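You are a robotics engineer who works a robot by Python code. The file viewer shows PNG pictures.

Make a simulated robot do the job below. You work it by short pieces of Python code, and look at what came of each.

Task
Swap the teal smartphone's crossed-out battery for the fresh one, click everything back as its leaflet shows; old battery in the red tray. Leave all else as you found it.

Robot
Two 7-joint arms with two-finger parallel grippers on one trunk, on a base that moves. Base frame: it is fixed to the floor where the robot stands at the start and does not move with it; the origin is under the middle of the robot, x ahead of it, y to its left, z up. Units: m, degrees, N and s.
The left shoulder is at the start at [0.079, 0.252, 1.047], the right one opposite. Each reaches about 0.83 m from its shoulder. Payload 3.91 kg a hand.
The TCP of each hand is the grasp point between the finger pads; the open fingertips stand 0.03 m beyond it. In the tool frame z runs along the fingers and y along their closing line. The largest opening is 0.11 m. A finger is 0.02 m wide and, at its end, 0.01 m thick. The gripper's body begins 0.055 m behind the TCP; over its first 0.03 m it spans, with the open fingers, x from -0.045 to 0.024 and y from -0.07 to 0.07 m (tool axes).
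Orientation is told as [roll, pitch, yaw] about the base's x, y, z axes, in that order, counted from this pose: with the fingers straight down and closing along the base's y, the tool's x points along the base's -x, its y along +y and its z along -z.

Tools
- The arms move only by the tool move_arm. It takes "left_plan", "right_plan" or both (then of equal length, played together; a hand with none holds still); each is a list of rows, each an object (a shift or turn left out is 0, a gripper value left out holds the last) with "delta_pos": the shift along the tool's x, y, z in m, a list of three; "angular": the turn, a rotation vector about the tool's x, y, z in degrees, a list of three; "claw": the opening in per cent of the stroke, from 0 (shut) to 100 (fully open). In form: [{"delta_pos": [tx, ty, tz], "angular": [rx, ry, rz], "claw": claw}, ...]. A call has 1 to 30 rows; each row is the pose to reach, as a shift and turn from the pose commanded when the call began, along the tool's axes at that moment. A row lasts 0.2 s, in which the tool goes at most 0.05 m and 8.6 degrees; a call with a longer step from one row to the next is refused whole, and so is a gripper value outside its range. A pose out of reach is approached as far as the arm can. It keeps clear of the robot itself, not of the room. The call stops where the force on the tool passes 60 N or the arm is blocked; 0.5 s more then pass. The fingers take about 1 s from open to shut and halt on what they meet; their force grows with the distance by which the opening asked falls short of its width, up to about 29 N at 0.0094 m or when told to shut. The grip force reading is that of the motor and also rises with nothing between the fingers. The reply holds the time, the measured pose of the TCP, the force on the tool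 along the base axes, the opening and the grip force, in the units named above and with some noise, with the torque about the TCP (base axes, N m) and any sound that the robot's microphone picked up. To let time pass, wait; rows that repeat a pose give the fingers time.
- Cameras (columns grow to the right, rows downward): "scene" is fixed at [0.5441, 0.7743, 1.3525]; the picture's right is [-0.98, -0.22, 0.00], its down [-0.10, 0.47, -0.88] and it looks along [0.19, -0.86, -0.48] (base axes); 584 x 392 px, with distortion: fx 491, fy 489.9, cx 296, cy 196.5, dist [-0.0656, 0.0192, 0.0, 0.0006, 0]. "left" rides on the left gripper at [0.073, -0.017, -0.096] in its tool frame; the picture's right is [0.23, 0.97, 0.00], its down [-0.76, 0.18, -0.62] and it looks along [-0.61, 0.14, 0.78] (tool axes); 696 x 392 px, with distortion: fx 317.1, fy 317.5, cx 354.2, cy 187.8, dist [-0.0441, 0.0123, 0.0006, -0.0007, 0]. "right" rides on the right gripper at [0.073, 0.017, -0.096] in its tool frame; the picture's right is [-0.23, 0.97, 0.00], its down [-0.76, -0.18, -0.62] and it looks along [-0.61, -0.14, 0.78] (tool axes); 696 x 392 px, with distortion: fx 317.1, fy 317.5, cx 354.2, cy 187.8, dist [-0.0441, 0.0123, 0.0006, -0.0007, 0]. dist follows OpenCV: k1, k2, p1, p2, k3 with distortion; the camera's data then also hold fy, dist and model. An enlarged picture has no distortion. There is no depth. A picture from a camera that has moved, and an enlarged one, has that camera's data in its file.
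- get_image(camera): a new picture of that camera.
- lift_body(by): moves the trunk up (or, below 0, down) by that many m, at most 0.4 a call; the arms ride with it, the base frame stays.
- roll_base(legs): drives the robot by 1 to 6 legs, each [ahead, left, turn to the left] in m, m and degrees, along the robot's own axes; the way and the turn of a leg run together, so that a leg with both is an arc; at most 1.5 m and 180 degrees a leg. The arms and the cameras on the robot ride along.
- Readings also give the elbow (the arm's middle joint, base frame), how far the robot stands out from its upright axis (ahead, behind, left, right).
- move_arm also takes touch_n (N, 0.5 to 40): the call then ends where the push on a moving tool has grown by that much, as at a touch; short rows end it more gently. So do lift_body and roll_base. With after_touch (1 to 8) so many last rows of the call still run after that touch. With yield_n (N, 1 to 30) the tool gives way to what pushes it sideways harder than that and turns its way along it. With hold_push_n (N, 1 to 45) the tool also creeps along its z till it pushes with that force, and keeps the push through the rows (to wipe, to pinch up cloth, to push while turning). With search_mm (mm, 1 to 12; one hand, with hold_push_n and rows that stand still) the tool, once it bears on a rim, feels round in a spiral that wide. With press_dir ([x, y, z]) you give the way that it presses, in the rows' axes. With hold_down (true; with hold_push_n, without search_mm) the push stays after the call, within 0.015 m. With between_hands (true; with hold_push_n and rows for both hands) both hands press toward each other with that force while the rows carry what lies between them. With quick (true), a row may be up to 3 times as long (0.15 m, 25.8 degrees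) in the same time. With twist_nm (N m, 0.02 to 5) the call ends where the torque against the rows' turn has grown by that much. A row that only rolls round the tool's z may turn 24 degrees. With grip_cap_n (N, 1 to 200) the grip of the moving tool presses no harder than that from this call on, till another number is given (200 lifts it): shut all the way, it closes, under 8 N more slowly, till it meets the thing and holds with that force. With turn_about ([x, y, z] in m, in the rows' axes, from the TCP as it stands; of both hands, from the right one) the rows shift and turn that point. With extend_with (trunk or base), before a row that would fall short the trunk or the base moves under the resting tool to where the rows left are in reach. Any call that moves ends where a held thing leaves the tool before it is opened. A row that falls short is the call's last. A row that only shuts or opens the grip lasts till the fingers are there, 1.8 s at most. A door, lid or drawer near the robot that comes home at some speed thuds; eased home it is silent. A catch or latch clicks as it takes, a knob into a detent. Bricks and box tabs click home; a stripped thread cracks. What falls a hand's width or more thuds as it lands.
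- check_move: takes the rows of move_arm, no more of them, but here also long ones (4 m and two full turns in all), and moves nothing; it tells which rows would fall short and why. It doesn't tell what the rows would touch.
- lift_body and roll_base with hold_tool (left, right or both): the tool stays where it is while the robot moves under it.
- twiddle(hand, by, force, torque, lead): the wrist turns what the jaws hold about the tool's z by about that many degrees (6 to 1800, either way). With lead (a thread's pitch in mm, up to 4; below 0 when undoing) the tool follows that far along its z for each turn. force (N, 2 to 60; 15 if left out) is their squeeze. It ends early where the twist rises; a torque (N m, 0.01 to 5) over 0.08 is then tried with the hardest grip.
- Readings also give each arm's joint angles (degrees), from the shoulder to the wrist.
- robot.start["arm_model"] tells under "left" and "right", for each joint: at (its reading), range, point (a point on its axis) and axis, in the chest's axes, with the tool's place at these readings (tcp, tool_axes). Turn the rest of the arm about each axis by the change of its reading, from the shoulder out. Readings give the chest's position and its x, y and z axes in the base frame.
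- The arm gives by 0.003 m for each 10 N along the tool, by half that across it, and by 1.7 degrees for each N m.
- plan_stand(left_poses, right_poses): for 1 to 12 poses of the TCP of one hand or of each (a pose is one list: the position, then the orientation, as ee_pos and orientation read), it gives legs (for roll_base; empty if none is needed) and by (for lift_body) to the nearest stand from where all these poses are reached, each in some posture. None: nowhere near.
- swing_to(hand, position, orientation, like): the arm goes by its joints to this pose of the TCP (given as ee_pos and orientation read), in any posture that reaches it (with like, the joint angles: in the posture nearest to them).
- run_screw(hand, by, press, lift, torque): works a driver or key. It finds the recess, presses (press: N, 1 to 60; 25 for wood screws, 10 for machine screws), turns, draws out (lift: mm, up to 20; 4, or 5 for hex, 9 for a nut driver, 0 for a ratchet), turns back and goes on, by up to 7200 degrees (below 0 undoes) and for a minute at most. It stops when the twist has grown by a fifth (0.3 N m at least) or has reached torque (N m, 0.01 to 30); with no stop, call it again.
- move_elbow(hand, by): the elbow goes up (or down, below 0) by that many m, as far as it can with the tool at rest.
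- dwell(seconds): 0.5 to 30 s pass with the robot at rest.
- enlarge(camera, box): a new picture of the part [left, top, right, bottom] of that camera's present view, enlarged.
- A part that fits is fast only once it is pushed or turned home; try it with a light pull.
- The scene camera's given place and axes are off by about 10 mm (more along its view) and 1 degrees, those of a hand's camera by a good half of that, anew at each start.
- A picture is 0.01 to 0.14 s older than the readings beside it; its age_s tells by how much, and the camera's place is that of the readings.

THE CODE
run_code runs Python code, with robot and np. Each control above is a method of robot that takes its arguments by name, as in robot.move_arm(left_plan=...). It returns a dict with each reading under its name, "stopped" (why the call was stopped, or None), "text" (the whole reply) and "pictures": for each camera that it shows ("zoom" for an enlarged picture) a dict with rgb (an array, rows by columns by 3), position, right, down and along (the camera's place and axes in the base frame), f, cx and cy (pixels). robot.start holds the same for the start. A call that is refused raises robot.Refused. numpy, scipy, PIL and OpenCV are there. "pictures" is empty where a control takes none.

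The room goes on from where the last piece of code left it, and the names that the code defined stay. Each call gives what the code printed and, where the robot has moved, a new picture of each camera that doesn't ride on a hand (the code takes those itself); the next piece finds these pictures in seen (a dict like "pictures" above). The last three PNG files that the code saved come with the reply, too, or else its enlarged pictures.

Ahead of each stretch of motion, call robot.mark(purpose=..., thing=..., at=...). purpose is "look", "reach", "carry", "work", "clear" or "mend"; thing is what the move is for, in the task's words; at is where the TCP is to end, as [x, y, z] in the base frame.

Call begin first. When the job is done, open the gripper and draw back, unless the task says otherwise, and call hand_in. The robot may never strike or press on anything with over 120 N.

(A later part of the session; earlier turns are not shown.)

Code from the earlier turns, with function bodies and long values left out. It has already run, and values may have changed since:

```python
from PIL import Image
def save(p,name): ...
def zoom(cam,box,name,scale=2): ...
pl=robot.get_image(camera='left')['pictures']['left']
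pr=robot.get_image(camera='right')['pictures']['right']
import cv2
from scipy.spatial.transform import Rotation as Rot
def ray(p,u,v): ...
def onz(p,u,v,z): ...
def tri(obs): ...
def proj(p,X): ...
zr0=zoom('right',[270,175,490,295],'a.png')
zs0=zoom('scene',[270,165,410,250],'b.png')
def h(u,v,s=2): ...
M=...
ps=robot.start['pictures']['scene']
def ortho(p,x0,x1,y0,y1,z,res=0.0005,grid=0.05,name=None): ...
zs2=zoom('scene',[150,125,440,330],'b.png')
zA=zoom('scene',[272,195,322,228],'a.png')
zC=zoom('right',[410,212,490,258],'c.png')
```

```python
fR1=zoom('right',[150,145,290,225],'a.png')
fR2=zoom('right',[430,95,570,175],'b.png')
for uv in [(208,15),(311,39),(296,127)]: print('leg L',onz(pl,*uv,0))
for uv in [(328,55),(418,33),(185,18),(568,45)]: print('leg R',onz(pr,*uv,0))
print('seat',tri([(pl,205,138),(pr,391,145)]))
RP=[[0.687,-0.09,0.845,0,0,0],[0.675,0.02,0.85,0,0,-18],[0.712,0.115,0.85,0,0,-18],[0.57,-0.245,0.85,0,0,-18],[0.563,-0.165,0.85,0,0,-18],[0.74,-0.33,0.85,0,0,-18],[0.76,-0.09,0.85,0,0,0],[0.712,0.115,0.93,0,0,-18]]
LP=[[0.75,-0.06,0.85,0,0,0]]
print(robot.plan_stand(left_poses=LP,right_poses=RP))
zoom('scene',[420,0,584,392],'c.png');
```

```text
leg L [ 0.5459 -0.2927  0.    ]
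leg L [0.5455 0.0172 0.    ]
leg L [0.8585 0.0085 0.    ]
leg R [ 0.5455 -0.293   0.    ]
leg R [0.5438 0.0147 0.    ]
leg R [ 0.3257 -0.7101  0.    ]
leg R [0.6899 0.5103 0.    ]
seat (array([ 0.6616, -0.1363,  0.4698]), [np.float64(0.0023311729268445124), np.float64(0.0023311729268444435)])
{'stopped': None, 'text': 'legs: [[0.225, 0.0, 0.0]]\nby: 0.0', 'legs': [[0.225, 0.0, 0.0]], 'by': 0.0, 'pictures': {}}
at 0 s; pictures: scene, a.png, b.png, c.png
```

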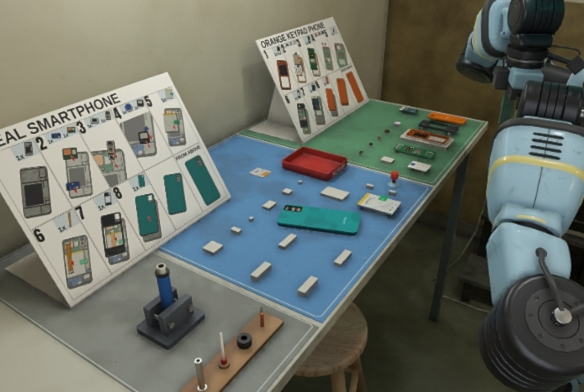

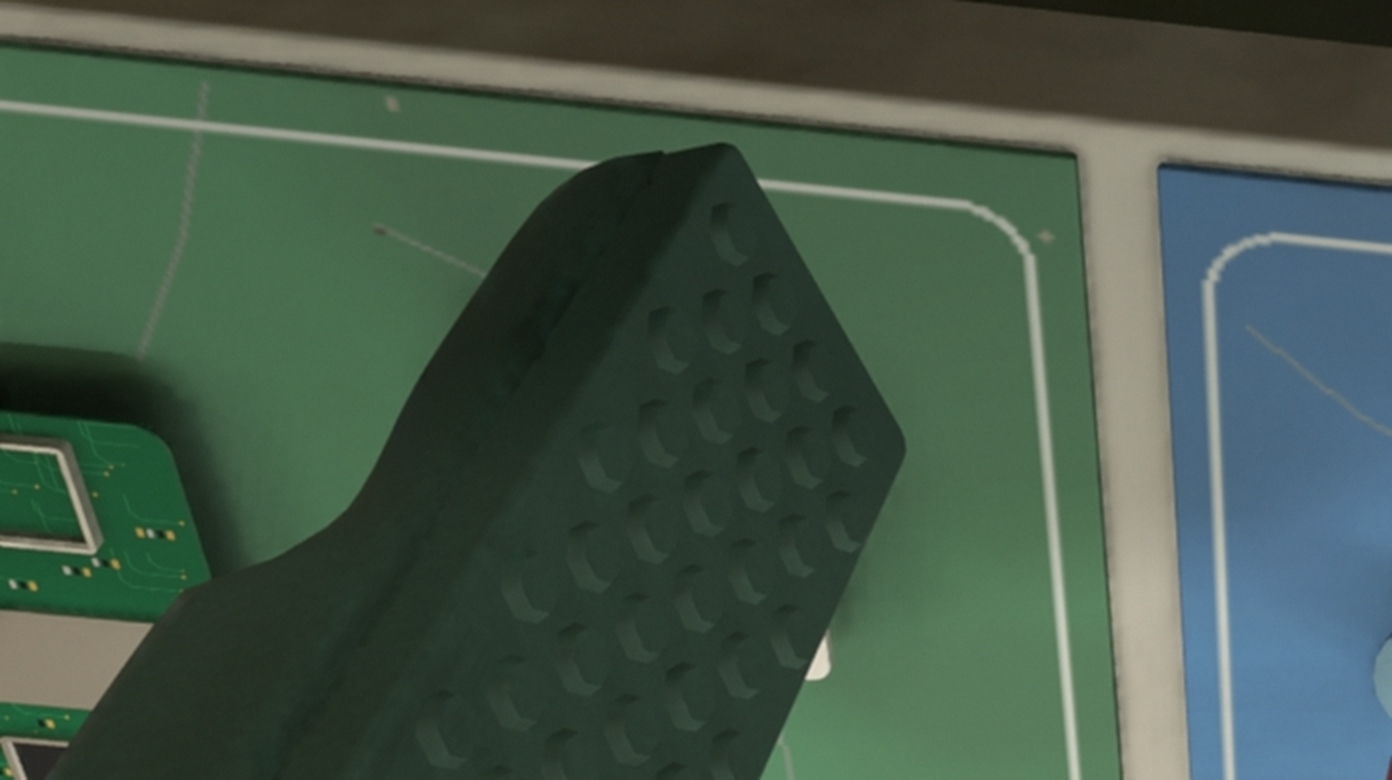

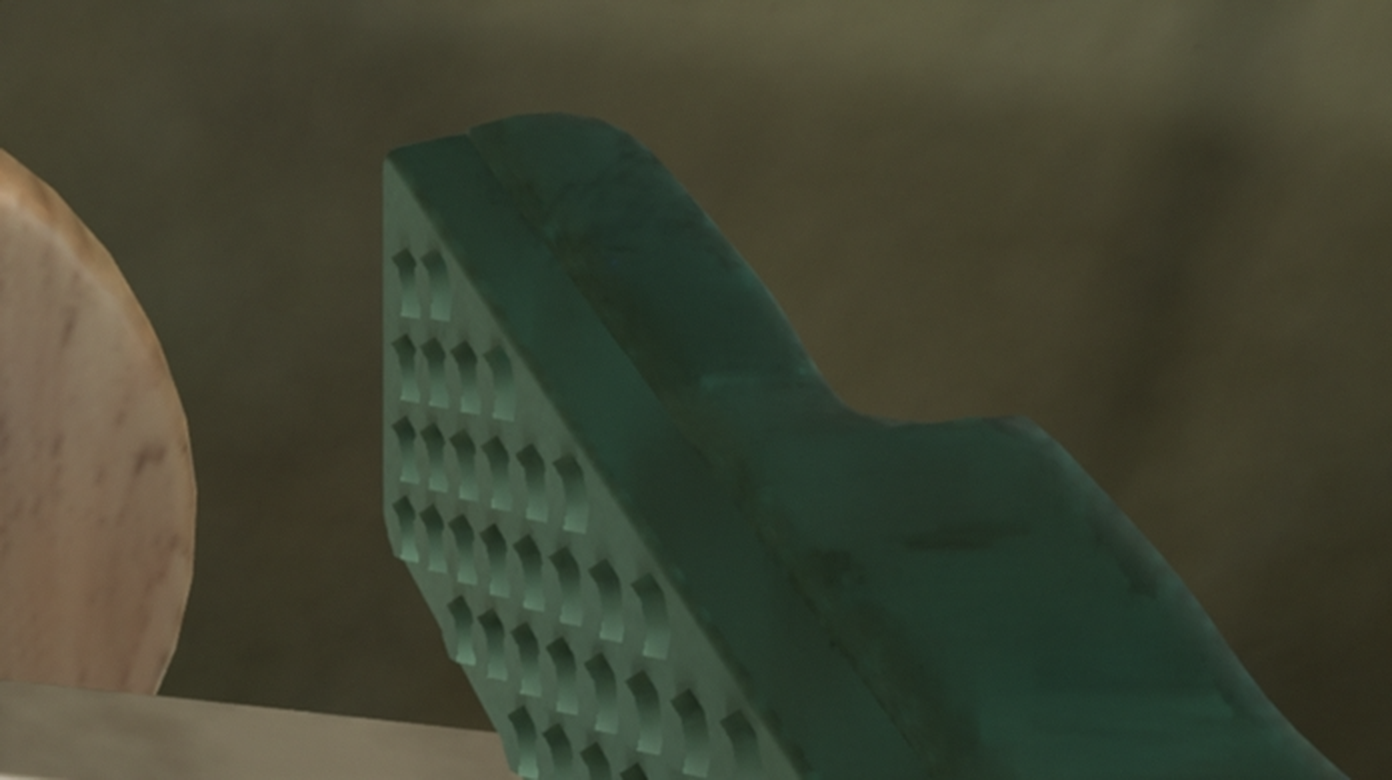

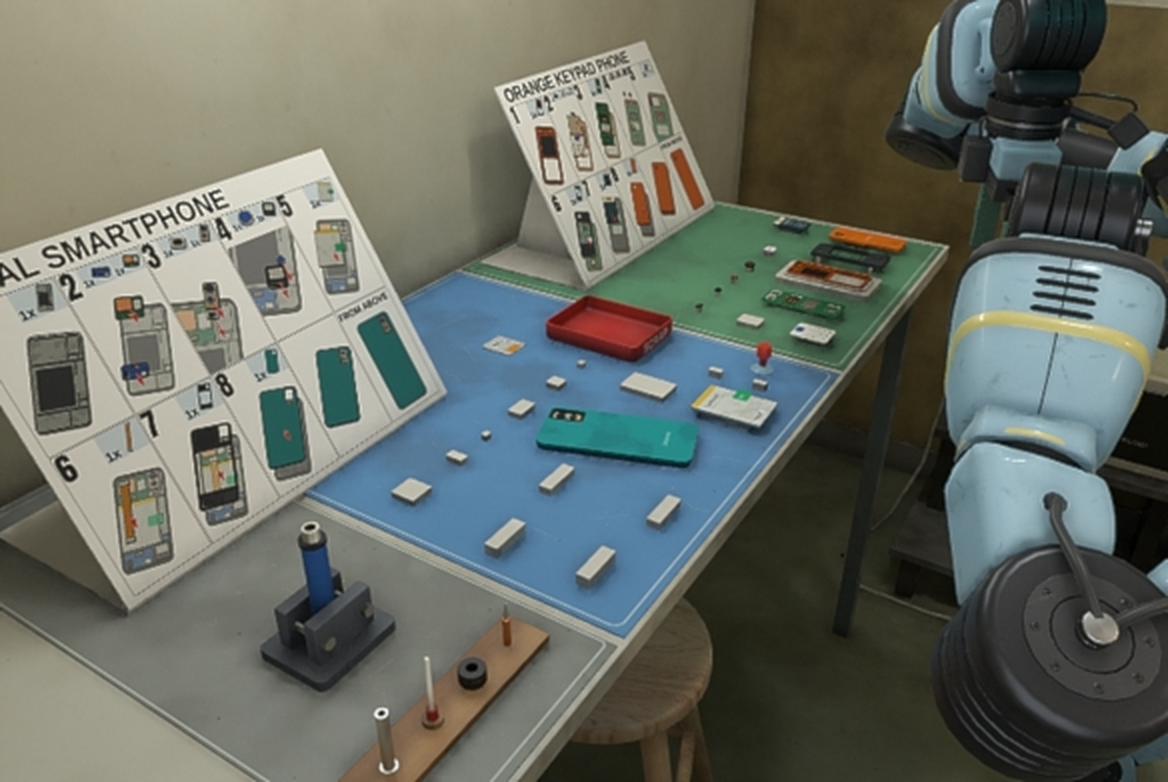

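```python
r=robot.get_image(camera='left'); print(r.keys(), r['text'])
for i in range(4):
    p=robot.get_image(camera='left')['pictures']['left']; print(p['position'],p['along'],p['right'])
from scipy.optimize import least_squares
AM=robot.start['arm_model']
R0=np.diag([-1.,1,-1])
def RPY(r,p,y): return Rot.from_euler('xyz',[r,p,y],degrees=True).as_matrix()@R0
def toRPY(R): return Rot.from_matrix(R@R0.T).as_euler('xyz',degrees=True)
def fk(hand,q,cp,ca):
    m=AM[hand]; R=np.eye(3); t=np.zeros(3); pts=[]
    for i in range(7):
        a=np.array(m['axis'][i]); a=a/np.linalg.norm(a); p=np.array(m['point'][i]); pts.append(R@p+t)
        Ri=Rot.from_rotvec(a*np.radians(q[i]-m['at'][i])).as_matrix()
        t=R@(p-Ri@p)+t; R=R@Ri
    C=np.array(ca).T
    return np.array(cp)+C@(R@np.array(m['tcp'])+t), C@R@np.array(m['tool_axes']).T, [np.array(cp)+C@p for p in pts]
def ik(hand,P,Rm,q0,cp,ca):
    lo,hi=np.array(AM[hand]['range']).T
    def res(q):
        p,R,_=fk(hand,q,cp,ca); return np.r_[(p-P)*1000,np.degrees(Rot.from_matrix(R@Rm.T).as_rotvec())*3,(q-q0)*0.01]
    s=least_squares(res,np.clip(q0,lo+.5,hi-.5),bounds=(lo,hi)); return s.x,np.linalg.norm(s.fun[:6])
S=robot.start; ca=S['chest axes']
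print(fk('left',S['left_joint angles'],S['chest position'],ca)[:2])
for dx,dy in [(0.17,0),(0.17,-0.07)]:
    cp=np.array(S['chest position'])+[dx,dy,0]; print(dx,dy)
    for hand,P in [('left',[0.687,-0.09,0.845,0,0,0]),('left',[0.687,-0.09,0.95,0,0,0]),('left',[0.75,-0.09,0.85,0,0,0]),('left',[0.675,0.02,0.85,0,0,-18]),('left',[0.712,0.115,0.85,0,0,-18]),
        ('right',[0.687,-0.09,0.845,0,0,0]),('right',[0.75,-0.12,0.85,35,0,0]),('right',[0.57,-0.245,0.85,0,0,-18]),('right',[0.563,-0.165,0.85,0,0,-18]),('right',[0.74,-0.33,0.85,0,0,-18])]:
        q,e=ik(hand,np.array(P[:3]),RPY(*P[3:]),np.array(S[hand+'_joint angles']),cp,ca); print(hand,P,np.round(q),round(e,2),fk(hand,q,cp,ca)[2][3])
```

```text
dict_keys(['stopped', 'text', 'taken', 'pictures']) taken
[0.2765 0.0907 1.0445] [ 0.6068  0.1425 -0.782 ] [-0.2282  0.9736  0.0002]
[0.2765 0.0907 1.0445] [ 0.6068  0.1425 -0.782 ] [-0.2282  0.9736  0.0002]
[0.2765 0.0907 1.0445] [ 0.6068  0.1425 -0.782 ] [-0.2282  0.9736  0.0002]
[0.2765 0.0907 1.0445] [ 0.6068  0.1425 -0.782 ] [-0.2282  0.9736  0.0002]
(array([0.3495, 0.1094, 0.9488]), array([[-1.    , -0.0009,  0.0005],
       [-0.0009,  1.    , -0.0001],
       [-0.0005, -0.0002, -1.    ]]))
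0.17 0
left [0.687, -0.09, 0.845, 0, 0, 0] [ 114.   -5.  -79.   71. -103.   98. -106.] 0.0 [0.5753 0.1955 0.9986]
left [0.687, -0.09, 0.95, 0, 0, 0] [ 123.   -7.  -72.   69.  -97.  106. -106.] 0.01 [0.5772 0.1864 1.057 ]
left [0.75, -0.09, 0.85, 0, 0, 0] [ 117.  -11.  -79.   50. -102.   95. -120.] 0.01 [0.5695 0.1596 1.019 ]
left [0.675, 0.02, 0.85, 0, 0, -18] [ 111.   14.  -76.   93. -102.  101. -122.] 0.0 [0.5735 0.3063 0.985 ]
left [0.712, 0.115, 0.85, 0, 0, -18] [ 110.   26.  -73.   94. -101.  101. -134.] 0.0 [0.5544 0.3749 0.9856]
right [0.687, -0.09, 0.845, 0, 0, 0] [ 113.   26.  -79.   98.  -98.   98. -109.] 0.0 [ 0.5587 -0.3682  0.9972]
right [0.75, -0.12, 0.85, 35, 0, 0] [  99.   35.  -60.   88.  -86.   78. -135.] 0.0 [ 0.5174 -0.4222  0.9436]
right [0.57, -0.245, 0.85, 0, 0, -18] [103.  58. -69. 131. -95. 100. -92.] 0.0 [ 0.4397 -0.5205  0.9913]
right [0.563, -0.165, 0.85, 0, 0, -18] [105.  44. -72. 130. -96. 102. -78.] 0.0 [ 0.5005 -0.4607  0.9771]
right [0.74, -0.33, 0.85, 0, 0, -18] [ 111.   51.  -73.   90.  -98.   97. -125.] 0.0 [ 0.4789 -0.4912  1.0065]
0.17 -0.07
left [0.687, -0.09, 0.845, 0, 0, 0] [ 111.    7.  -77.   84. -103.  100. -105.] 0.0 [0.5781 0.1949 0.987 ]
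left [0.687, -0.09, 0.95, 0, 0, 0] [ 121.    5.  -70.   82.  -96.  109. -105.] 0.0 [0.5839 0.1844 1.0431]
left [0.75, -0.09, 0.85, 0, 0, 0] [ 115.    2.  -77.   66. -103.   98. -118.] 0.01 [0.5809 0.166  1.0059]
left [0.675, 0.02, 0.85, 0, 0, -18] [ 109.   25.  -73.  101. -101.  102. -126.] 0.0 [0.5556 0.2981 0.9791]
left [0.712, 0.115, 0.85, 0, 0, -18] [ 108.   36.  -71.   98. -101.  102. -140.] 0.0 [0.5279 0.3564 0.9841]
right [0.687, -0.09, 0.845, 0, 0, 0] [ 115.   15.  -81.   90.  -98.   97. -106.] 0.0 [ 0.5763 -0.3765  1.0035]
right [0.75, -0.12, 0.85, 35, 0, 0] [ 101.   27.  -64.   86.  -90.   76. -128.] 0.0 [ 0.5412 -0.4481  0.9446]
right [0.57, -0.245, 0.85, 0, 0, -18] [105.  45. -72. 129. -96. 102. -81.] 0.0 [ 0.4947 -0.5381  0.9789]
right [0.563, -0.165, 0.85, 0, 0, -18] [108.  31. -75. 125. -97. 103. -70.] 0.0 [ 0.5421 -0.4661  0.9754]
right [0.74, -0.33, 0.85, 0, 0, -18] [ 112.   44.  -75.   91.  -98.   98. -116.] 0.0 [ 0.5074 -0.5296  1.0035]
at 0 s; pictures: none, as the robot has not moved
```

```python
import time
LAST=dict(robot.start)
def show(r,hands=('left','right')):
    print('t',r.get('time'),'stopped:',r.get('stopped'))
    for hd in hands:
        if hd+'_ee_pos' in r: print(' ',hd,r[hd+'_ee_pos'],r[hd+'_orientation'],'F',r[hd+'_contact_force'],'M',r[hd+'_moment'],'w',r[hd+'_width'],'g',r[hd+'_finger_force'])
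    known=set(robot.start.keys())
    for k in r:
        if k not in known: print('  *',k,':',r[k])
    LAST.update({k:v for k,v in r.items() if k!='pictures'})
robot.mark(purpose='reach',thing='teal smartphone',at=[0.508,0.068,0.947])
r=robot.roll_base(legs=[[0.16,-0.04,0]]); print(r['text']); show(r); print(r['pictures'].keys())
t=time.time()
pl=robot.get_image(camera='left')['pictures']['left']; save(pl,'a.png')
pr=robot.get_image(camera='right')['pictures']['right']; save(pr,'b.png'); print(time.time()-t)
print(pl['position'],pr['position'])
```

```text
time: 1.9
left_ee_pos: [0.5064, 0.0683, 0.9481]
left_orientation: [0.0, 0.0, 0.0]
left_contact_force: [0.0, -0.1, -0.3]
left_moment: [-0.03, -0.03, 0.01]
left_width: 0.1103
left_finger_force: 0.1
left_joint angles: [112.0, 27.8, -59.7, 131.5, -80.6, 115.2, -76.8]
left_elbow: [0.5418, 0.3462, 1.0019]
right_ee_pos: [0.4904, -0.1899, 1.0276]
right_orientation: [-0.1, 0.0, 0.1]
right_contact_force: [0.3, 0.2, -0.1]
right_moment: [0.02, 0.0, -0.01]
right_width: 0.1101
right_finger_force: 0.2
right_joint angles: [125.3, 34.8, -55.3, 130.7, -63.4, 115.2, -77.5]
right_elbow: [0.5233, -0.4648, 1.0774]
trunk travel left (down, up): [-0.309, 0.206]
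robot x, y, heading: [0.1607, -0.0399, -0.1]
stands out: [0.444, 0.315, 0.458, 0.498]
chest position: [0.2199, -0.0407, 1.058]
chest axes: [[0.8375, -0.0001, -0.5465], [0.0, 1.0, -0.0001], [0.5465, 0.0001, 0.8375]]
t 1.9 stopped: None
  left [0.5064, 0.0683, 0.9481] [0.0, 0.0, 0.0] F [0.0, -0.1, -0.3] M [-0.03, -0.03, 0.01] w 0.1103 g 0.1
  right [0.4904, -0.1899, 1.0276] [-0.1, 0.0, 0.1] F [0.3, 0.2, -0.1] M [0.02, 0.0, -0.01] w 0.1101 g 0.2
dict_keys([])
4.317593336105347
[0.4332 0.0494 1.0439] [ 0.4182 -0.1739  1.1234]
at 2 s; pictures: scene, a.png, b.png
```

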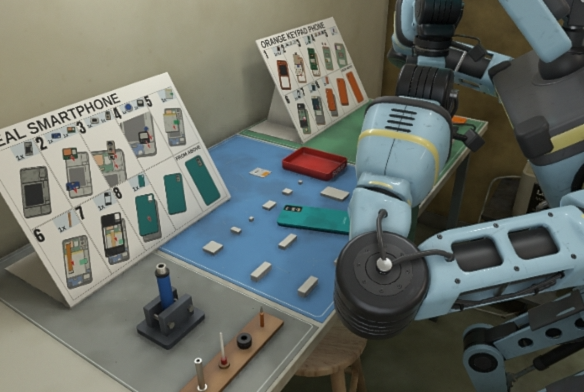

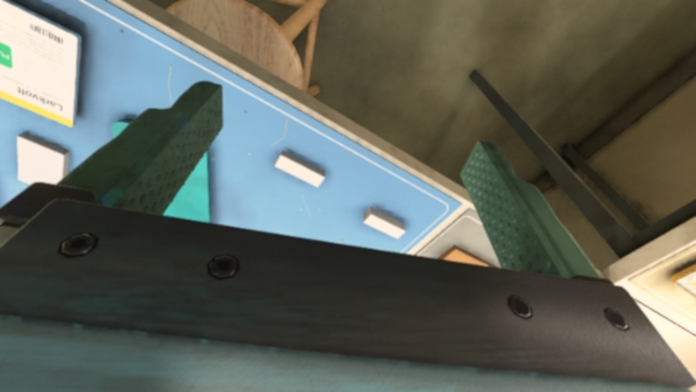

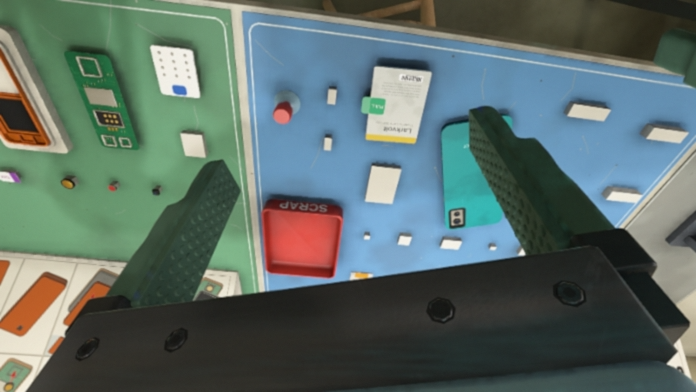

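```python
print(zr0['position'],pr['position'])
CAM={'left':dict(t=np.array([0.073,-0.017,-0.096])),'right':dict(t=np.array([0.073,0.017,-0.096]))}
def Rc(p): 
    R=np.array([p['right'],p['down'],p['along']]).T; U,_,Vt=np.linalg.svd(R); return U@Vt
print(R0.T@Rc(pl)); print(RPY(-0.1,0,0.1).T@Rc(pr))
V={}
def snap(cam,box,k=3.0,name=None,key=None):
    W,H=(584,392) if cam=='scene' else (696,392)
    tw,th=W/k,H/k
    nx=max(1,int(np.ceil((box[2]-box[0]-tw)/(tw*0.93)))+1); ny=max(1,int(np.ceil((box[3]-box[1]-th)/(th*0.9)))+1)
    xs=np.linspace(box[0],box[2]-tw,nx) if nx>1 else [np.clip((box[0]+box[2]-tw)/2,0,W-tw)]
    ys=np.linspace(box[1],box[3]-th,ny) if ny>1 else [np.clip((box[1]+box[3]-th)/2,0,H-th)]
    T=[robot.enlarge(camera=cam,box=[int(x),int(y),int(x+tw),int(y+th)])['pictures']['zoom'] for y in ys for x in xs]
    f=(491. if cam=='scene' else 317.1)*k
    x0=min(-t['cx']/t['f'] for t in T); x1=max((t['rgb'].shape[1]-1-t['cx'])/t['f'] for t in T)
    y0=min(-t['cy']/t['f'] for t in T); y1=max((t['rgb'].shape[0]-1-t['cy'])/t['f'] for t in T)
    w,hh=int((x1-x0)*f),int((y1-y0)*f); cx,cy=-x0*f,-y0*f
    acc=np.zeros((hh,w,3),np.float32); ws=np.zeros((hh,w),np.float32)
    for t in T:
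        s=f/t['f']; A=np.array([[s,0,cx-s*t['cx']],[0,s,cy-s*t['cy']]])
        m=np.zeros(t['rgb'].shape[:2],np.float32); m[2:-2,2:-2]=1
        mm=cv2.warpAffine(m,A,(w,hh)); acc+=cv2.warpAffine(t['rgb'].astype(np.float32),A,(w,hh),flags=cv2.INTER_CUBIC,borderMode=cv2.BORDER_REPLICATE)*mm[...,None]; ws+=mm
    p=dict(T[0]); p.update(rgb=np.clip(acc/np.maximum(ws,1e-3)[...,None],0,255).astype(np.uint8),f=f,cx=cx,cy=cy,cam=cam,last=dict(LAST))
    if name: save(p,name)
    if key: V[key]=p
    return p
t=time.time()
snap('left',[0,0,480,260],3,'a.png','L1'); snap('right',[250,45,696,285],3,'b.png','R1'); print(time.time()-t)
V['R0']=dict(zr0,cam='right'); V['S0']=dict(zs0,cam='scene')
```

```text
[ 0.2602 -0.1326  1.1227] [ 0.4182 -0.1739  1.1234]
[[ 0.2265 -0.762  -0.6067]
 [ 0.974   0.1775  0.1407]
 [ 0.0005 -0.6228  0.7824]]
[[-0.2289 -0.76   -0.6083]
 [ 0.9735 -0.179  -0.1426]
 [-0.0005 -0.6248  0.7808]]
19.282420873641968
at 2 s; pictures: a.png, b.png
```

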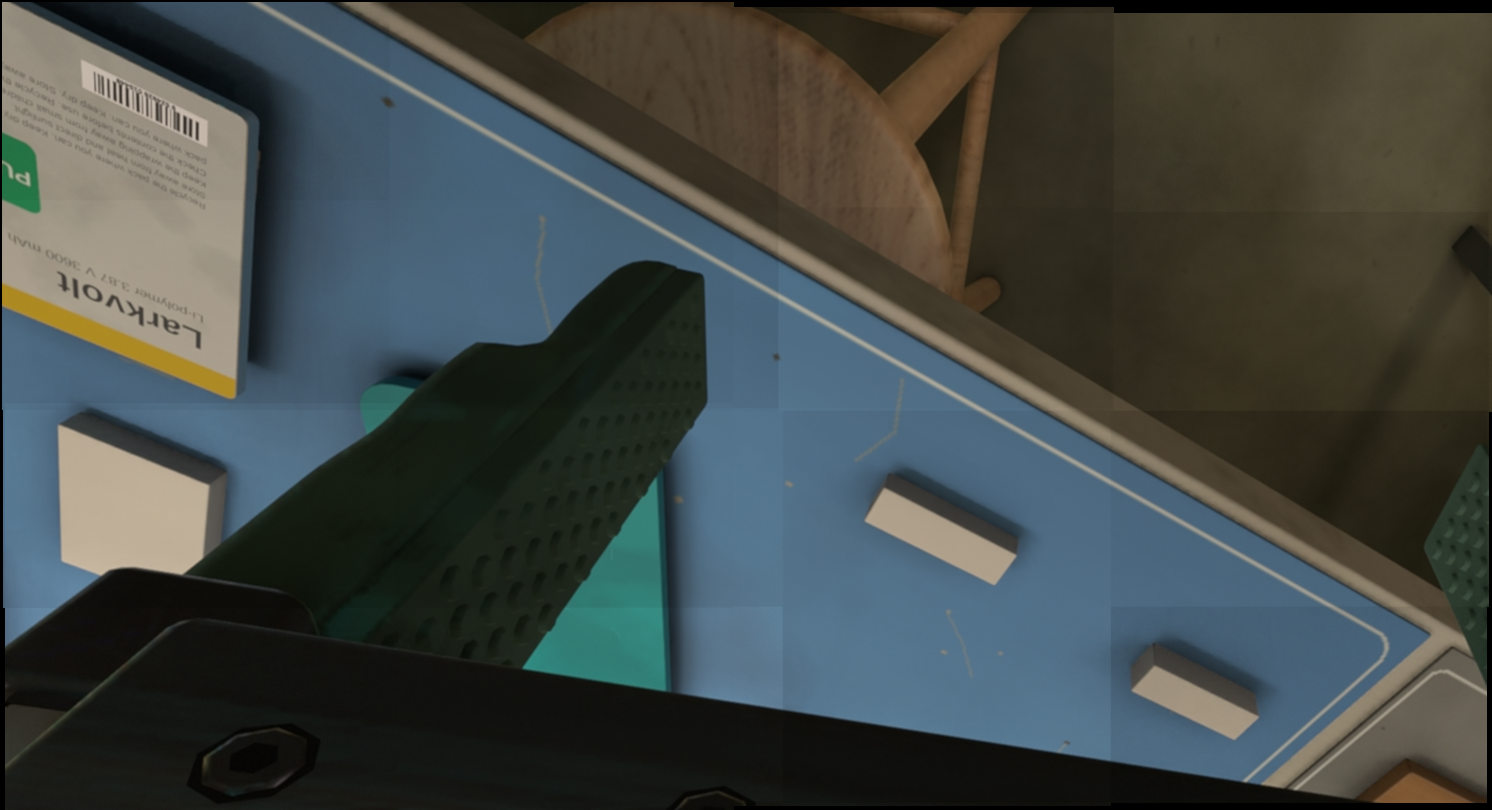

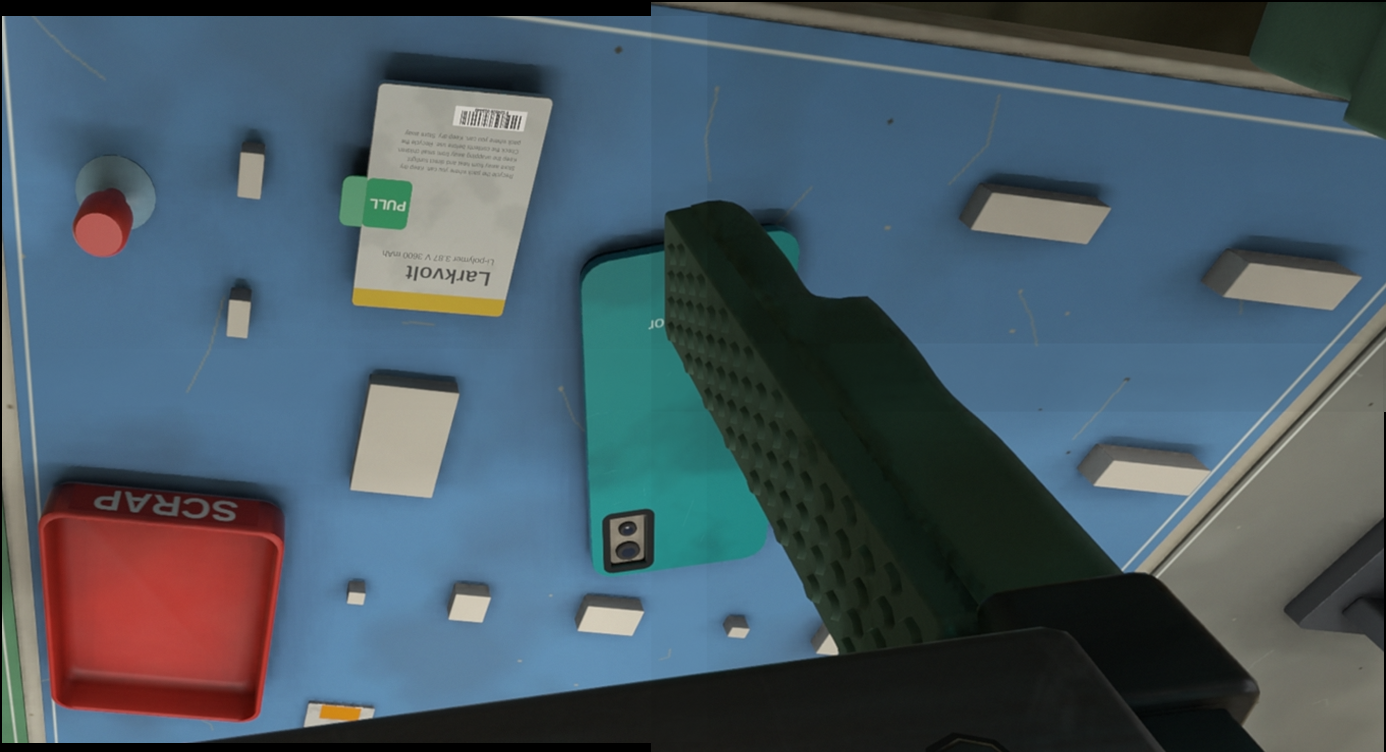

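```python
fL1=zoom('left',[140,70,280,150],'a.png')
fL2=zoom('left',[410,125,550,205],'b.png')
def mkR(s):
    r=np.array([0.2277*s,0.9737,0]); r/=np.linalg.norm(r); a=np.array([-0.6072,0.142*s,0.7817]); a-=r*(a@r); a/=np.linalg.norm(a); return np.array([r,np.cross(a,r),a]).T
CAM['left']['R']=mkR(1); CAM['right']['R']=mkR(-1)
def toolpose(p,cam):
    R=Rc(p)@CAM[cam]['R'].T; return np.array(p['position'])-R@CAM[cam]['t'],R
def intool(p,cam):
    q=dict(p); R=CAM[cam]['R']; q.update(position=CAM[cam]['t'],right=R[:,0],down=R[:,1],along=R[:,2]); return q
for p,uv,y in [(fR1,(735,141),-.055),(fR1,(909,445),-.055),(fR2,(384,152),.055),(fR2,(384,522),.055)]:
    o,d=ray(intool(p,'right'),*h(*uv)); print(o+d*(y-o[1])/d[1], o+d*(0.03-o[2])/d[2])
for k in ['R0','R1','L1']:
    P,R=toolpose(V[k],V[k]['cam']); print(k,P,toRPY(R))
```

```text
[ 0.0129 -0.055   0.0177] [ 0.0064 -0.0628  0.03  ]
[-0.0048 -0.055   0.0174] [-0.0134 -0.063   0.03  ]
[-0.001   0.055   0.0424] [0.0057 0.0516 0.03  ]
[-0.0229  0.055   0.0429] [-0.014   0.0515  0.03  ]
R0 [ 0.333  -0.1497  1.0266] [-0.0977  0.1056  0.0877]
R1 [ 0.4914 -0.191   1.0275] [-0.0914 -0.0888  0.0314]
L1 [0.5061 0.0662 0.9478] [-0.0409  0.0521 -0.0711]
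at 2 s; pictures: a.png, b.png
```

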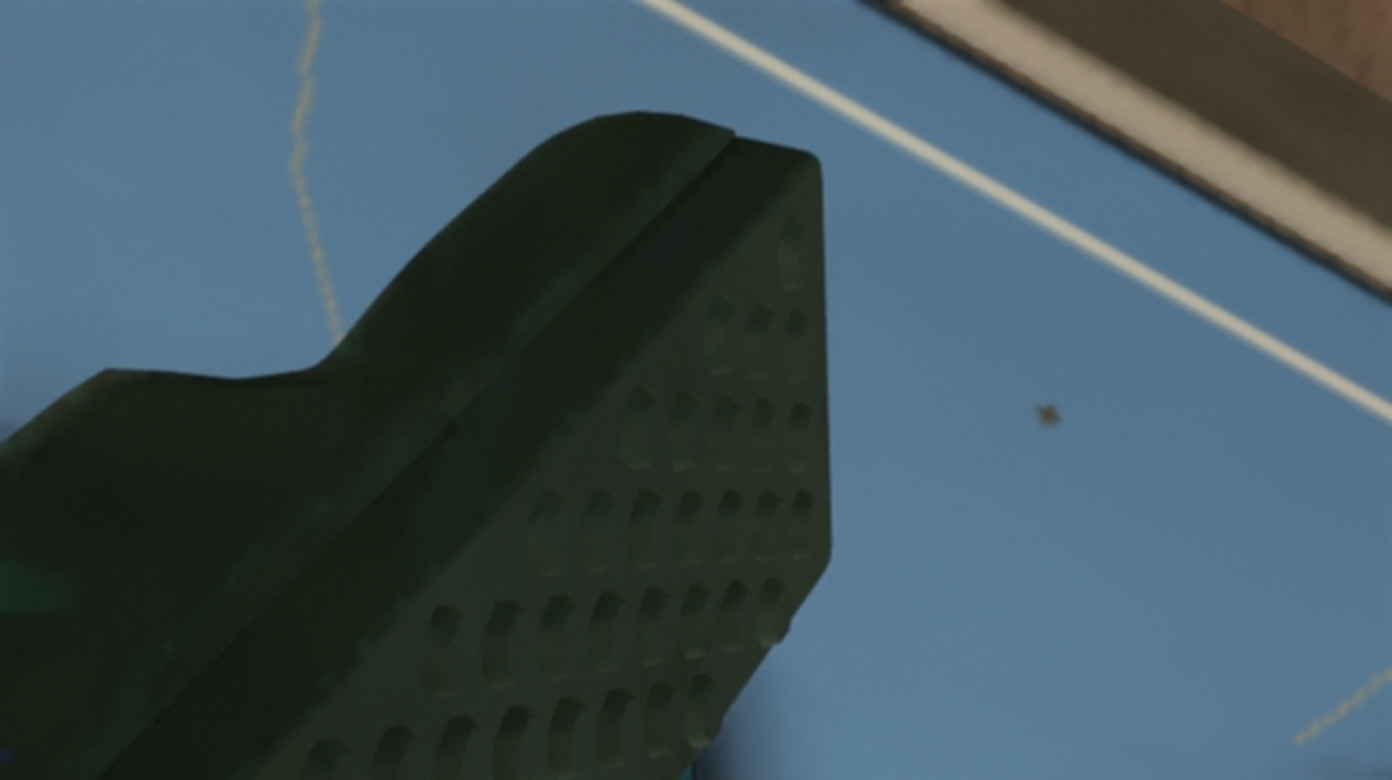

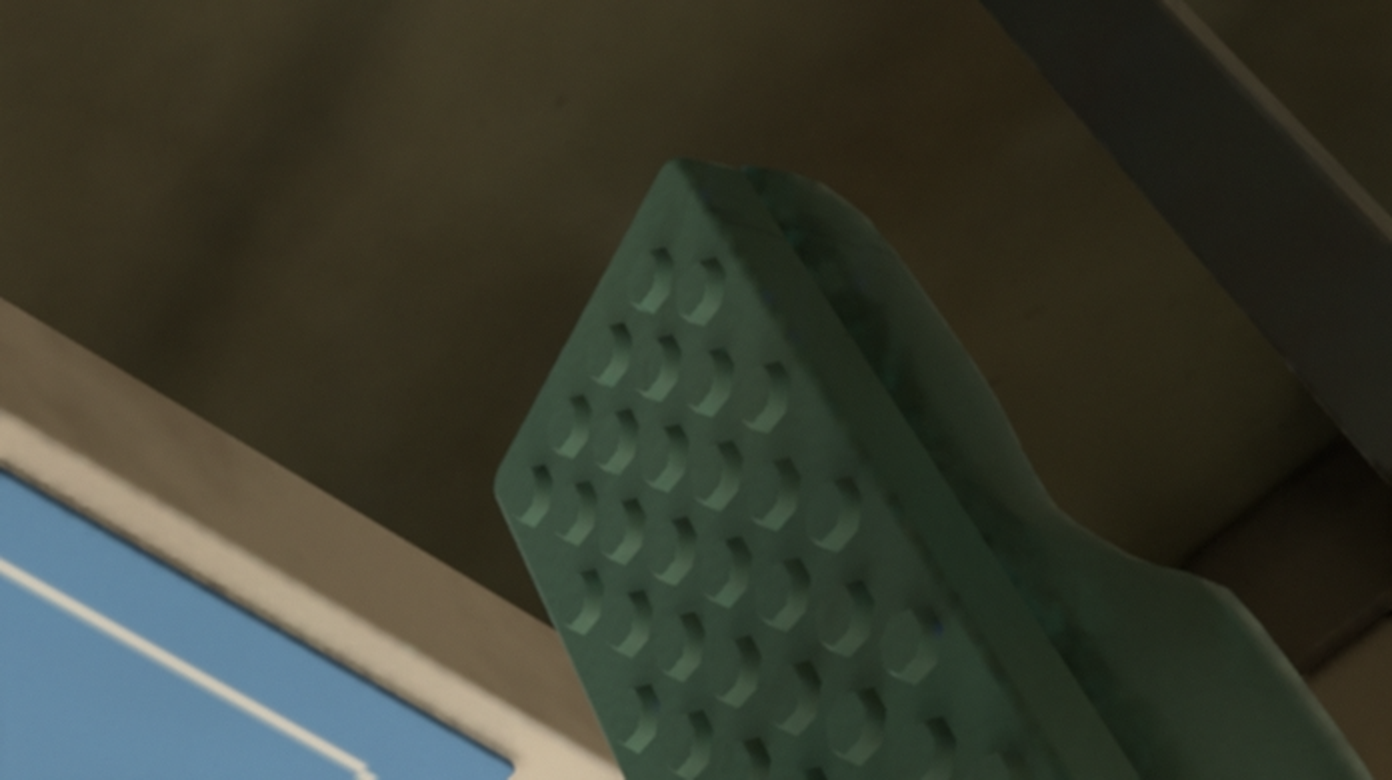

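```python
V['S2']=dict(zs2,cam='scene')
OBS={}
def add(view,d,s=1):
    for n,uv in d.items(): OBS[(view,n)]=h(*uv,s)
add('R0',{n:a for n,a,b in M if n[0] not in 'b'},2); add('S0',{n:b for n,a,b in M if n[0] not in 'b'},2)
add('R0',{'s7':(914,511)},2); add('S0',{'d2':(823,722),'d3':(645,712),'d4':(608,627),'B3':(418,268)},2)
add('L1',{'dot':(388,102),'s1':(542,218),'d2':(776,356),'d3':(789,484),'d4':(678,499),'s5':(902,380),'s6':(948,611),'d5':(943,652),'d6':(1000,653),'d7':(1066,743),'B1':(58,425),'B2':(210,485),'B4':(61,560),
 'A1':(884,486),'A2':(1017,553),'A3':(995,585),'A4':(865,520),'C1':(1152,665),'C2':(1258,717),'C3':(1235,740),'C4':(1131,689)})
add('R1',{'dot':(618,49),'s1':(716,88),'d2':(890,121),'d3':(887,227),'s5':(998,96),'s6':(1021,291),'d5':(1011,331),'d6':(1067,313),'d7':(1127,379),'s7':(561,388),'s4':(188,390),'B1':(369,384),'B2':(459,392),'B4':(351,489),'B3':(432,497),
 'A1':(991,200),'A2':(1111,210),'A3':(1088,243),'A4':(969,230),'C1':(1246,265),'C2':(1361,277),'C3':(1333,309),'C4':(1222,296),'suc':(100,233),'s3':(811,187)})
add('S2',{'A4':(777,473),'A1':(798,480),'A2':(753,521),'A3':(731,514),'C4':(648,572),'C1':(671,582),'C2':(618,634),'C3':(594,624),'d7':(561,561),'d2':(864,464),'dot':(959,381)},2)
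FING={'right':[(fR1,h(735,141),(1,-.055)),(fR1,h(909,445),(-1,-.055)),(fR2,h(384,152),(1,.055)),(fR2,h(384,522),(-1,.055))],
      'left':[(fL1,h(821,155),(1,-.055)),(fL1,h(832,562),(-1,-.055)),(fL2,h(670,156),(1,.055)),(fL2,h(492,485),(-1,.055))]}
VP={'R0':(np.array([0.3332,-0.1498,1.0273]),RPY(-0.1,0,0.07)),'R1':(np.array([0.4909,-0.1905,1.0273]),RPY(-0.1,0,0.07)),'L1':(np.array([0.5063,0.0673,0.9479]),RPY(0,0,0))}
def onmat(n): return (n[0] in 'ds') and n!='suc'
CAL={c:np.zeros(6) for c in ['left','right','scene']}; LM={}; VD={}; G={'zmat':0.811}
def campose(cam,cal,tp=None):
    dR=Rot.from_rotvec(cal[:3]).as_matrix()
    if cam=='scene': return np.array(ps['position'])+cal[3:],Rc(ps)@dR
    P,R=tp; return P+R@(CAM[cam]['t']+cal[3:]),R@CAM[cam]['R']@dR
def withpose(p,o,R):
    q=dict(p); q.update(position=o,right=R[:,0],down=R[:,1],along=R[:,2]); return q
def vpose(k,d=None):
    d=VD.get(k,np.zeros(6)) if d is None else d
    return VP[k][0]+d[3:],Rot.from_rotvec(d[:3]).as_matrix()@VP[k][1]
def cv(k):
    c=V[k]['cam']; return withpose(V[k],*campose(c,CAL[c],None if c=='scene' else vpose(k)))
def ctool(p,c): return withpose(p,*campose(c,CAL[c],(np.zeros(3),np.eye(3))))
def cscene(p): return withpose(p,*campose('scene',CAL['scene']))
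def BA(verbose=True):
    cnt={}
    for (v,n) in OBS: cnt[n]=cnt.get(n,0)+1
    names=sorted(n for n in cnt if cnt[n]>1); views=sorted({v for v,n in OBS if V[v]['cam']!='scene'}); cams=['left','right','scene']
    for n in names:
        if n not in LM: LM[n]=tri([(cv(v),*OBS[(v,m)]) for v,m in OBS if m==n])[0]
    x0=np.r_[np.concatenate([CAL[c] for c in cams]),np.concatenate([VD.get(v,np.zeros(6)) for v in views]),np.concatenate([LM[n] for n in names]),G['zmat']]
    keys=[k for k in OBS if k[1] in names]
    def un(x):
        return {c:x[6*i:6*i+6] for i,c in enumerate(cams)},{v:x[18+6*i:24+6*i] for i,v in enumerate(views)},{n:x[18+6*len(views)+3*i:21+6*len(views)+3*i] for i,n in enumerate(names)},x[-1]
    def res(x):
        cal,vd,lm,zm=un(x); out=[]; pc={}
        for v in {k[0] for k in keys}:
            c=V[v]['cam']; pc[v]=withpose(V[v],*campose(c,cal[c],None if c=='scene' else vpose(v,vd[v])))
        for v,n in keys: out.append((proj(pc[v],lm[n])-OBS[(v,n)])/V[v]['f']/(0.0005 if V[v]['cam']=='scene' else 0.001))
        for c in FING:
            for p,uv,(sx,y) in FING[c]:
                out.append((proj(withpose(p,*campose(c,cal[c],(np.zeros(3),np.eye(3)))),[sx*0.0098,y,0.03])-uv)/p['f']/0.001)
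        for c in cams: out+= [cal[c][:3]/np.radians(1.0),cal[c][3:]/0.01]
        for v in views: out+=[vd[v][:3]/np.radians(0.06),vd[v][3:]/0.0005]
        out.append(np.array([(lm[n][2]-zm)/0.0001 for n in names if onmat(n)]))
        return np.concatenate(out)
    s=least_squares(res,x0,x_scale=0.001,loss='soft_l1',f_scale=2); cal,vd,lm,zm=un(s.x)
    CAL.update(cal); VD.update(vd); LM.update(lm); G['zmat']=zm
    sd=np.sqrt(np.diag(np.linalg.inv(s.jac.T@s.jac)))
    if verbose:
        for i,c in enumerate(cams): print(c,np.degrees(cal[c][:3]).round(2),(cal[c][3:]*1000).round(1),'sd',np.degrees(sd[6*i:6*i+3]).round(2),(sd[6*i+3:6*i+6]*1000).round(1))
        for v in views: print(v,np.degrees(vd[v][:3]).round(2),(vd[v][3:]*1000).round(1))
        print('zmat',zm,sd[-1],'rms',np.sqrt(np.mean(s.fun[:2*len(keys)]**2)))
        print('bad',[(k,s.fun[2*i:2*i+2].round(1)) for i,k in enumerate(keys) if np.abs(s.fun[2*i:2*i+2]).max()>2.5])
        print('fing',s.fun[2*len(keys):2*len(keys)+2*sum(len(f) for f in FING.values())].round(1))
BA()
for n in LM: print(n,LM[n])
sc=cscene(zs0)
ortho(sc,0.59,0.79,-0.16,-0.02,G['zmat']+0.011,res=0.0002,grid=0.01,name='a.png');
```

```text
left [0.43 0.08 0.03] [-8.1  2.4  3.3] sd [0.22 0.15 0.08] [0.5 0.4 0.3]
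right [ 0.22  0.08 -0.31] [0.6 4.6 4.5] sd [0.17 0.1  0.08] [0.4 0.3 0.3]
scene [-1.17 -0.14 -0.02] [-6.8 -9.5 -2.4] sd [0.16 0.16 0.16] [2.9 3.3 3.8]
L1 [0.   0.01 0.  ] [0.1 0.1 0. ]
R0 [-0.    0.02  0.  ] [-0.  -0.1 -0.2]
R1 [ 0.   -0.   -0.01] [0.  0.  0.2]
zmat 0.8002375551860244 0.0009429445337795871 rms 0.9769214947364138
bad [(('L1', 'A2'), array([-1.1,  3.8])), (('R1', 'A1'), array([-0.1, -6.6])), (('S2', 'A4'), array([-3.5, -0.6])), (('S2', 'A2'), array([2.7, 5.6]))]
fing [-0.7 -1.3  1.6  1.5 -0.4 -2.  -0.   2.4  0.2 -1.4  0.1  1.8  0.5 -1.3 -1.2  1.4]
A1 [0.5983 0.0249 0.8089]
A2 [0.6132 0.066  0.8094]
A3 [0.6251 0.0614 0.81  ]
A4 [0.6107 0.0204 0.8086]
B1 [ 0.63   -0.1976  0.8074]
B2 [ 0.6416 -0.1632  0.8079]
B3 [ 0.694  -0.1821  0.8078]
B4 [ 0.6811 -0.2155  0.8084]
C1 [0.6449 0.117  0.8115]
C2 [0.6596 0.1583 0.8122]
C3 [0.6718 0.154  0.8124]
C4 [0.6565 0.1127 0.8119]
d2 [ 0.5684 -0.008   0.8002]
d3 [ 0.6088 -0.0034  0.8002]
d4 [ 0.6218 -0.0356  0.8002]
d5 [0.6652 0.0494 0.8002]
d6 [0.6612 0.0684 0.8002]
d7 [0.6997 0.0996 0.8002]
dot [ 0.525  -0.0959  0.8002]
k1 [ 0.5272 -0.2212  0.81  ]
k3 [ 0.5446 -0.2189  0.8102]
s1 [ 0.5444 -0.0648  0.8002]
s2 [ 0.5759 -0.0661  0.8002]
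s3 [ 0.5868 -0.0314  0.8002]
s4 [ 0.6218 -0.271   0.8002]
s5 [0.5677 0.0257 0.8002]
s6 [0.6469 0.0489 0.8003]
s7 [ 0.6539 -0.1226  0.8002]
suc [ 0.5351 -0.2693  0.8332]
at 2 s; pictures: a.png
```

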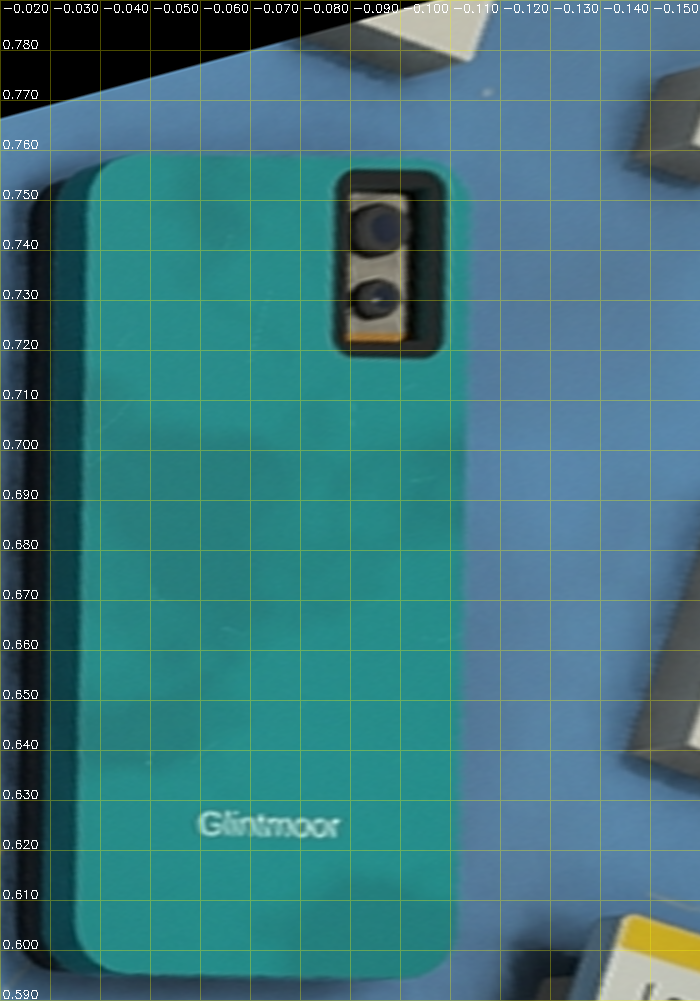

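```python
for k in [('R1','A1'),('S2','A2'),('S2','A4')]: OBS.pop(k)
import inspect
from scipy.spatial.transform import Slerp
from scipy.interpolate import PchipInterpolator
CMD={'left':[VP['L1'][0].copy(),VP['L1'][1].copy(),100.],'right':[VP['R1'][0].copy(),VP['R1'][1].copy(),100.]}
def dense(hand,wps):
    P0,Rr,c0=CMD[hand]; Ps=[P0];rv=[np.zeros(3)];cs=[c0]; Rl=Rr
    for w in wps:
        Ps.append(np.array(w[0],float)); Rl=Rl if w[1] is None else w[1]; rv.append(Rot.from_matrix(Rr.T@Rl).as_rotvec(degrees=True)); cs.append(cs[-1] if len(w)<3 or w[2] is None else w[2]/0.11*100)
    Ps,rv=np.array(Ps),np.array(rv)
    d=np.maximum(np.maximum(np.linalg.norm(np.diff(Ps,axis=0),axis=1),np.linalg.norm(np.diff(rv,axis=0),axis=1)*0.005),1e-5); s=np.r_[0,np.cumsum(d)]
    return PchipInterpolator(s/s[-1],np.c_[(Ps-P0)@Rr,rv,cs]),s[-1],[Ps[-1],Rl,cs[-1]]
def plan(hand,wps,n):
    f,L,end=dense(hand,wps); t=np.arange(1,n+1)/n; u=0.35*t+0.65*(3*t*t-2*t**3); rows=[]
    for x in f(u):
        row={'delta_pos':[float(a) for a in x[:3]],'angular':[float(a) for a in x[3:6]]}
        if abs(end[2]-CMD[hand][2])>1e-6 or any(len(w)>2 and w[2] is not None for w in wps): row['claw']=float(np.clip(x[6],0,100))
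        rows.append(row)
    return rows,end
def okrows(rows):
    a=np.array([[0]*6]+[r['delta_pos']+r['angular'] for r in rows]); d=np.diff(a,axis=0)
    return np.linalg.norm(d[:,:3],axis=1).max()<0.049 and np.linalg.norm(d[:,3:],axis=1).max()<8.4
LOG=[]
def go(left=None,right=None,step=0.025,nmin=2,check=False,**kw):
    W={k:v for k,v in (('left',left),('right',right)) if v}
    n=min(30,max(nmin,int(np.ceil(max(dense(k,W[k])[1] for k in W)/step))))
    while True:
        PL={k:plan(k,W[k],n) for k in W}
        if all(okrows(PL[k][0]) for k in W): break
        n+=1; assert n<=30
    args={k+'_plan':PL[k][0] for k in W}
    if check: print(n,robot.check_move(**args)['text']); return
    r=robot.move_arm(**args,**kw); show(r,list(W))
    for k in W:
        if r['stopped'] is None: CMD[k]=PL[k][1]
        else: CMD[k]=[np.array(r[k+'_ee_pos']),RPY(*r[k+'_orientation']),PL[k][1][2]]
        print('  err',k,((np.array(r[k+'_ee_pos'])-PL[k][1][0])*1000).round(1),'elbow',r[k+'_elbow'])
    LOG.append((dict((k,[np.copy(a) for a in CMD[k]]) for k in CMD),{k:v for k,v in r.items() if k!='pictures'}))
    return r
robot.mark(purpose='reach',thing='back cover',at=[0.677,-0.0845,0.836])
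r=go(left=[([0.677,-0.0845,0.88],RPY(0,0,-1),0.096)])
print(r['text']); print(r['pictures'].keys())
pl=robot.get_image(camera='left')['pictures']['left']; save(pl,'a.png')
pr=robot.get_image(camera='right')['pictures']['right']; save(pr,'b.png')
for p,c in((pl,'left'),(pr,'right')):
    P,R=toolpose(p,c); print(P,toRPY(R))
```

```text
t 4.4 stopped: None
  left [0.6785, -0.0839, 0.8771] [-0.2, 0.2, -1.1] F [0.2, -0.2, -0.3] M [-0.01, 0.01, 0.0] w 0.0959 g 0.1
  * left joints allow a turn about the tool's z of : [60.0, -280.0]
  err left [ 1.5  0.6 -2.9] elbow [0.5722, 0.2069, 1.0437]
time: 4.4
left_ee_pos: [0.6785, -0.0839, 0.8771]
left_orientation: [-0.2, 0.2, -1.1]
left_contact_force: [0.2, -0.2, -0.3]
left_moment: [-0.01, 0.01, 0.0]
left_width: 0.0959
left_finger_force: 0.1
left_joint angles: [121.8, 4.0, -84.3, 79.3, -92.2, 95.1, -105.9]
left_elbow: [0.5722, 0.2069, 1.0437]
right_ee_pos: [0.4912, -0.191, 1.0265]
right_orientation: [-0.1, 0.0, 0.1]
right_contact_force: [-0.4, 0.9, -0.5]
right_moment: [-0.01, 0.0, -0.01]
right_width: 0.1101
right_finger_force: 0.1
right_joint angles: [125.3, 34.8, -55.3, 130.7, -63.4, 115.2, -77.5]
right_elbow: [0.525, -0.461, 1.0758]
left joints allow a turn about the tool's z of: [60.0, -280.0]
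trunk travel left (down, up): [-0.309, 0.206]
robot x, y, heading: [0.161, -0.04, -0.1]
stands out: [0.566, 0.314, 0.316, 0.498]
chest position: [0.2216, -0.0404, 1.0568]
chest axes: [[0.837, 0.0, -0.5472], [0.0, 1.0, 0.0], [0.5472, 0.0, 0.837]]
dict_keys([])
[ 0.679  -0.0846  0.8783] [-0.1117  0.1765 -1.1307]
[ 0.4911 -0.191   1.0281] [-0.0531 -0.0783  0.0109]
at 4 s; pictures: scene, a.png, b.png
```

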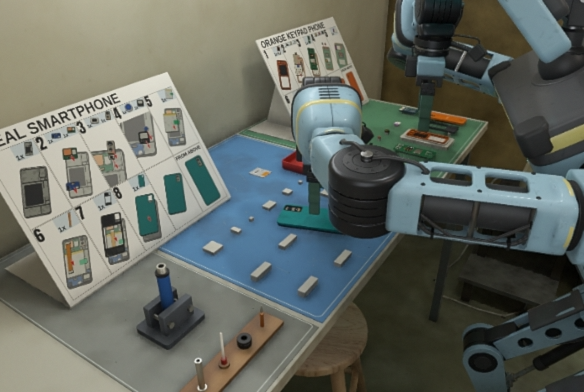

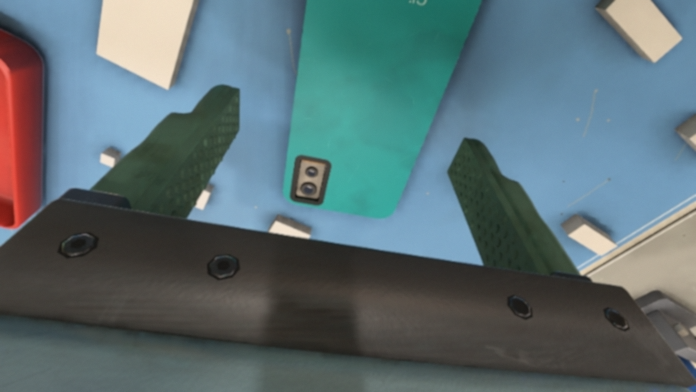

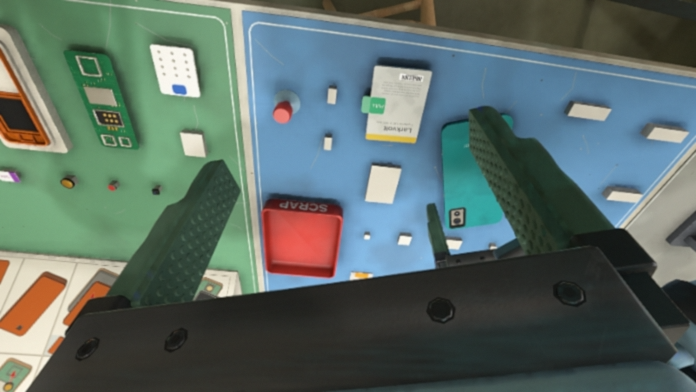

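```python
def est(hand,p=None):
    p=p or robot.get_image(camera=hand)['pictures'][hand]
    P,R=toolpose(p,hand); R2=RPY(*LAST[hand+'_orientation'])
    return (P+np.array(LAST[hand+'_ee_pos']))/2, Rot.from_matrix([R,R2]).mean([0.4,0.6]).as_matrix()
snap('left',[60,0,690,255],2,'a.png','L2'); VP['L2']=est('left',V['L2']); print(VP['L2'][0])
V['S3']=dict(zoom('scene',[262,185,359,250],'b.png'),cam='scene')
V['R2']=dict(zoom('right',[400,185,516,250],'c.png'),cam='right'); VP['R2']=(np.array([0.4911,-0.1908,1.0273]),RPY(-0.08,0,0.06))
```

```text
[ 0.6788 -0.0843  0.8777]
at 4 s; pictures: a.png, b.png, c.png
```

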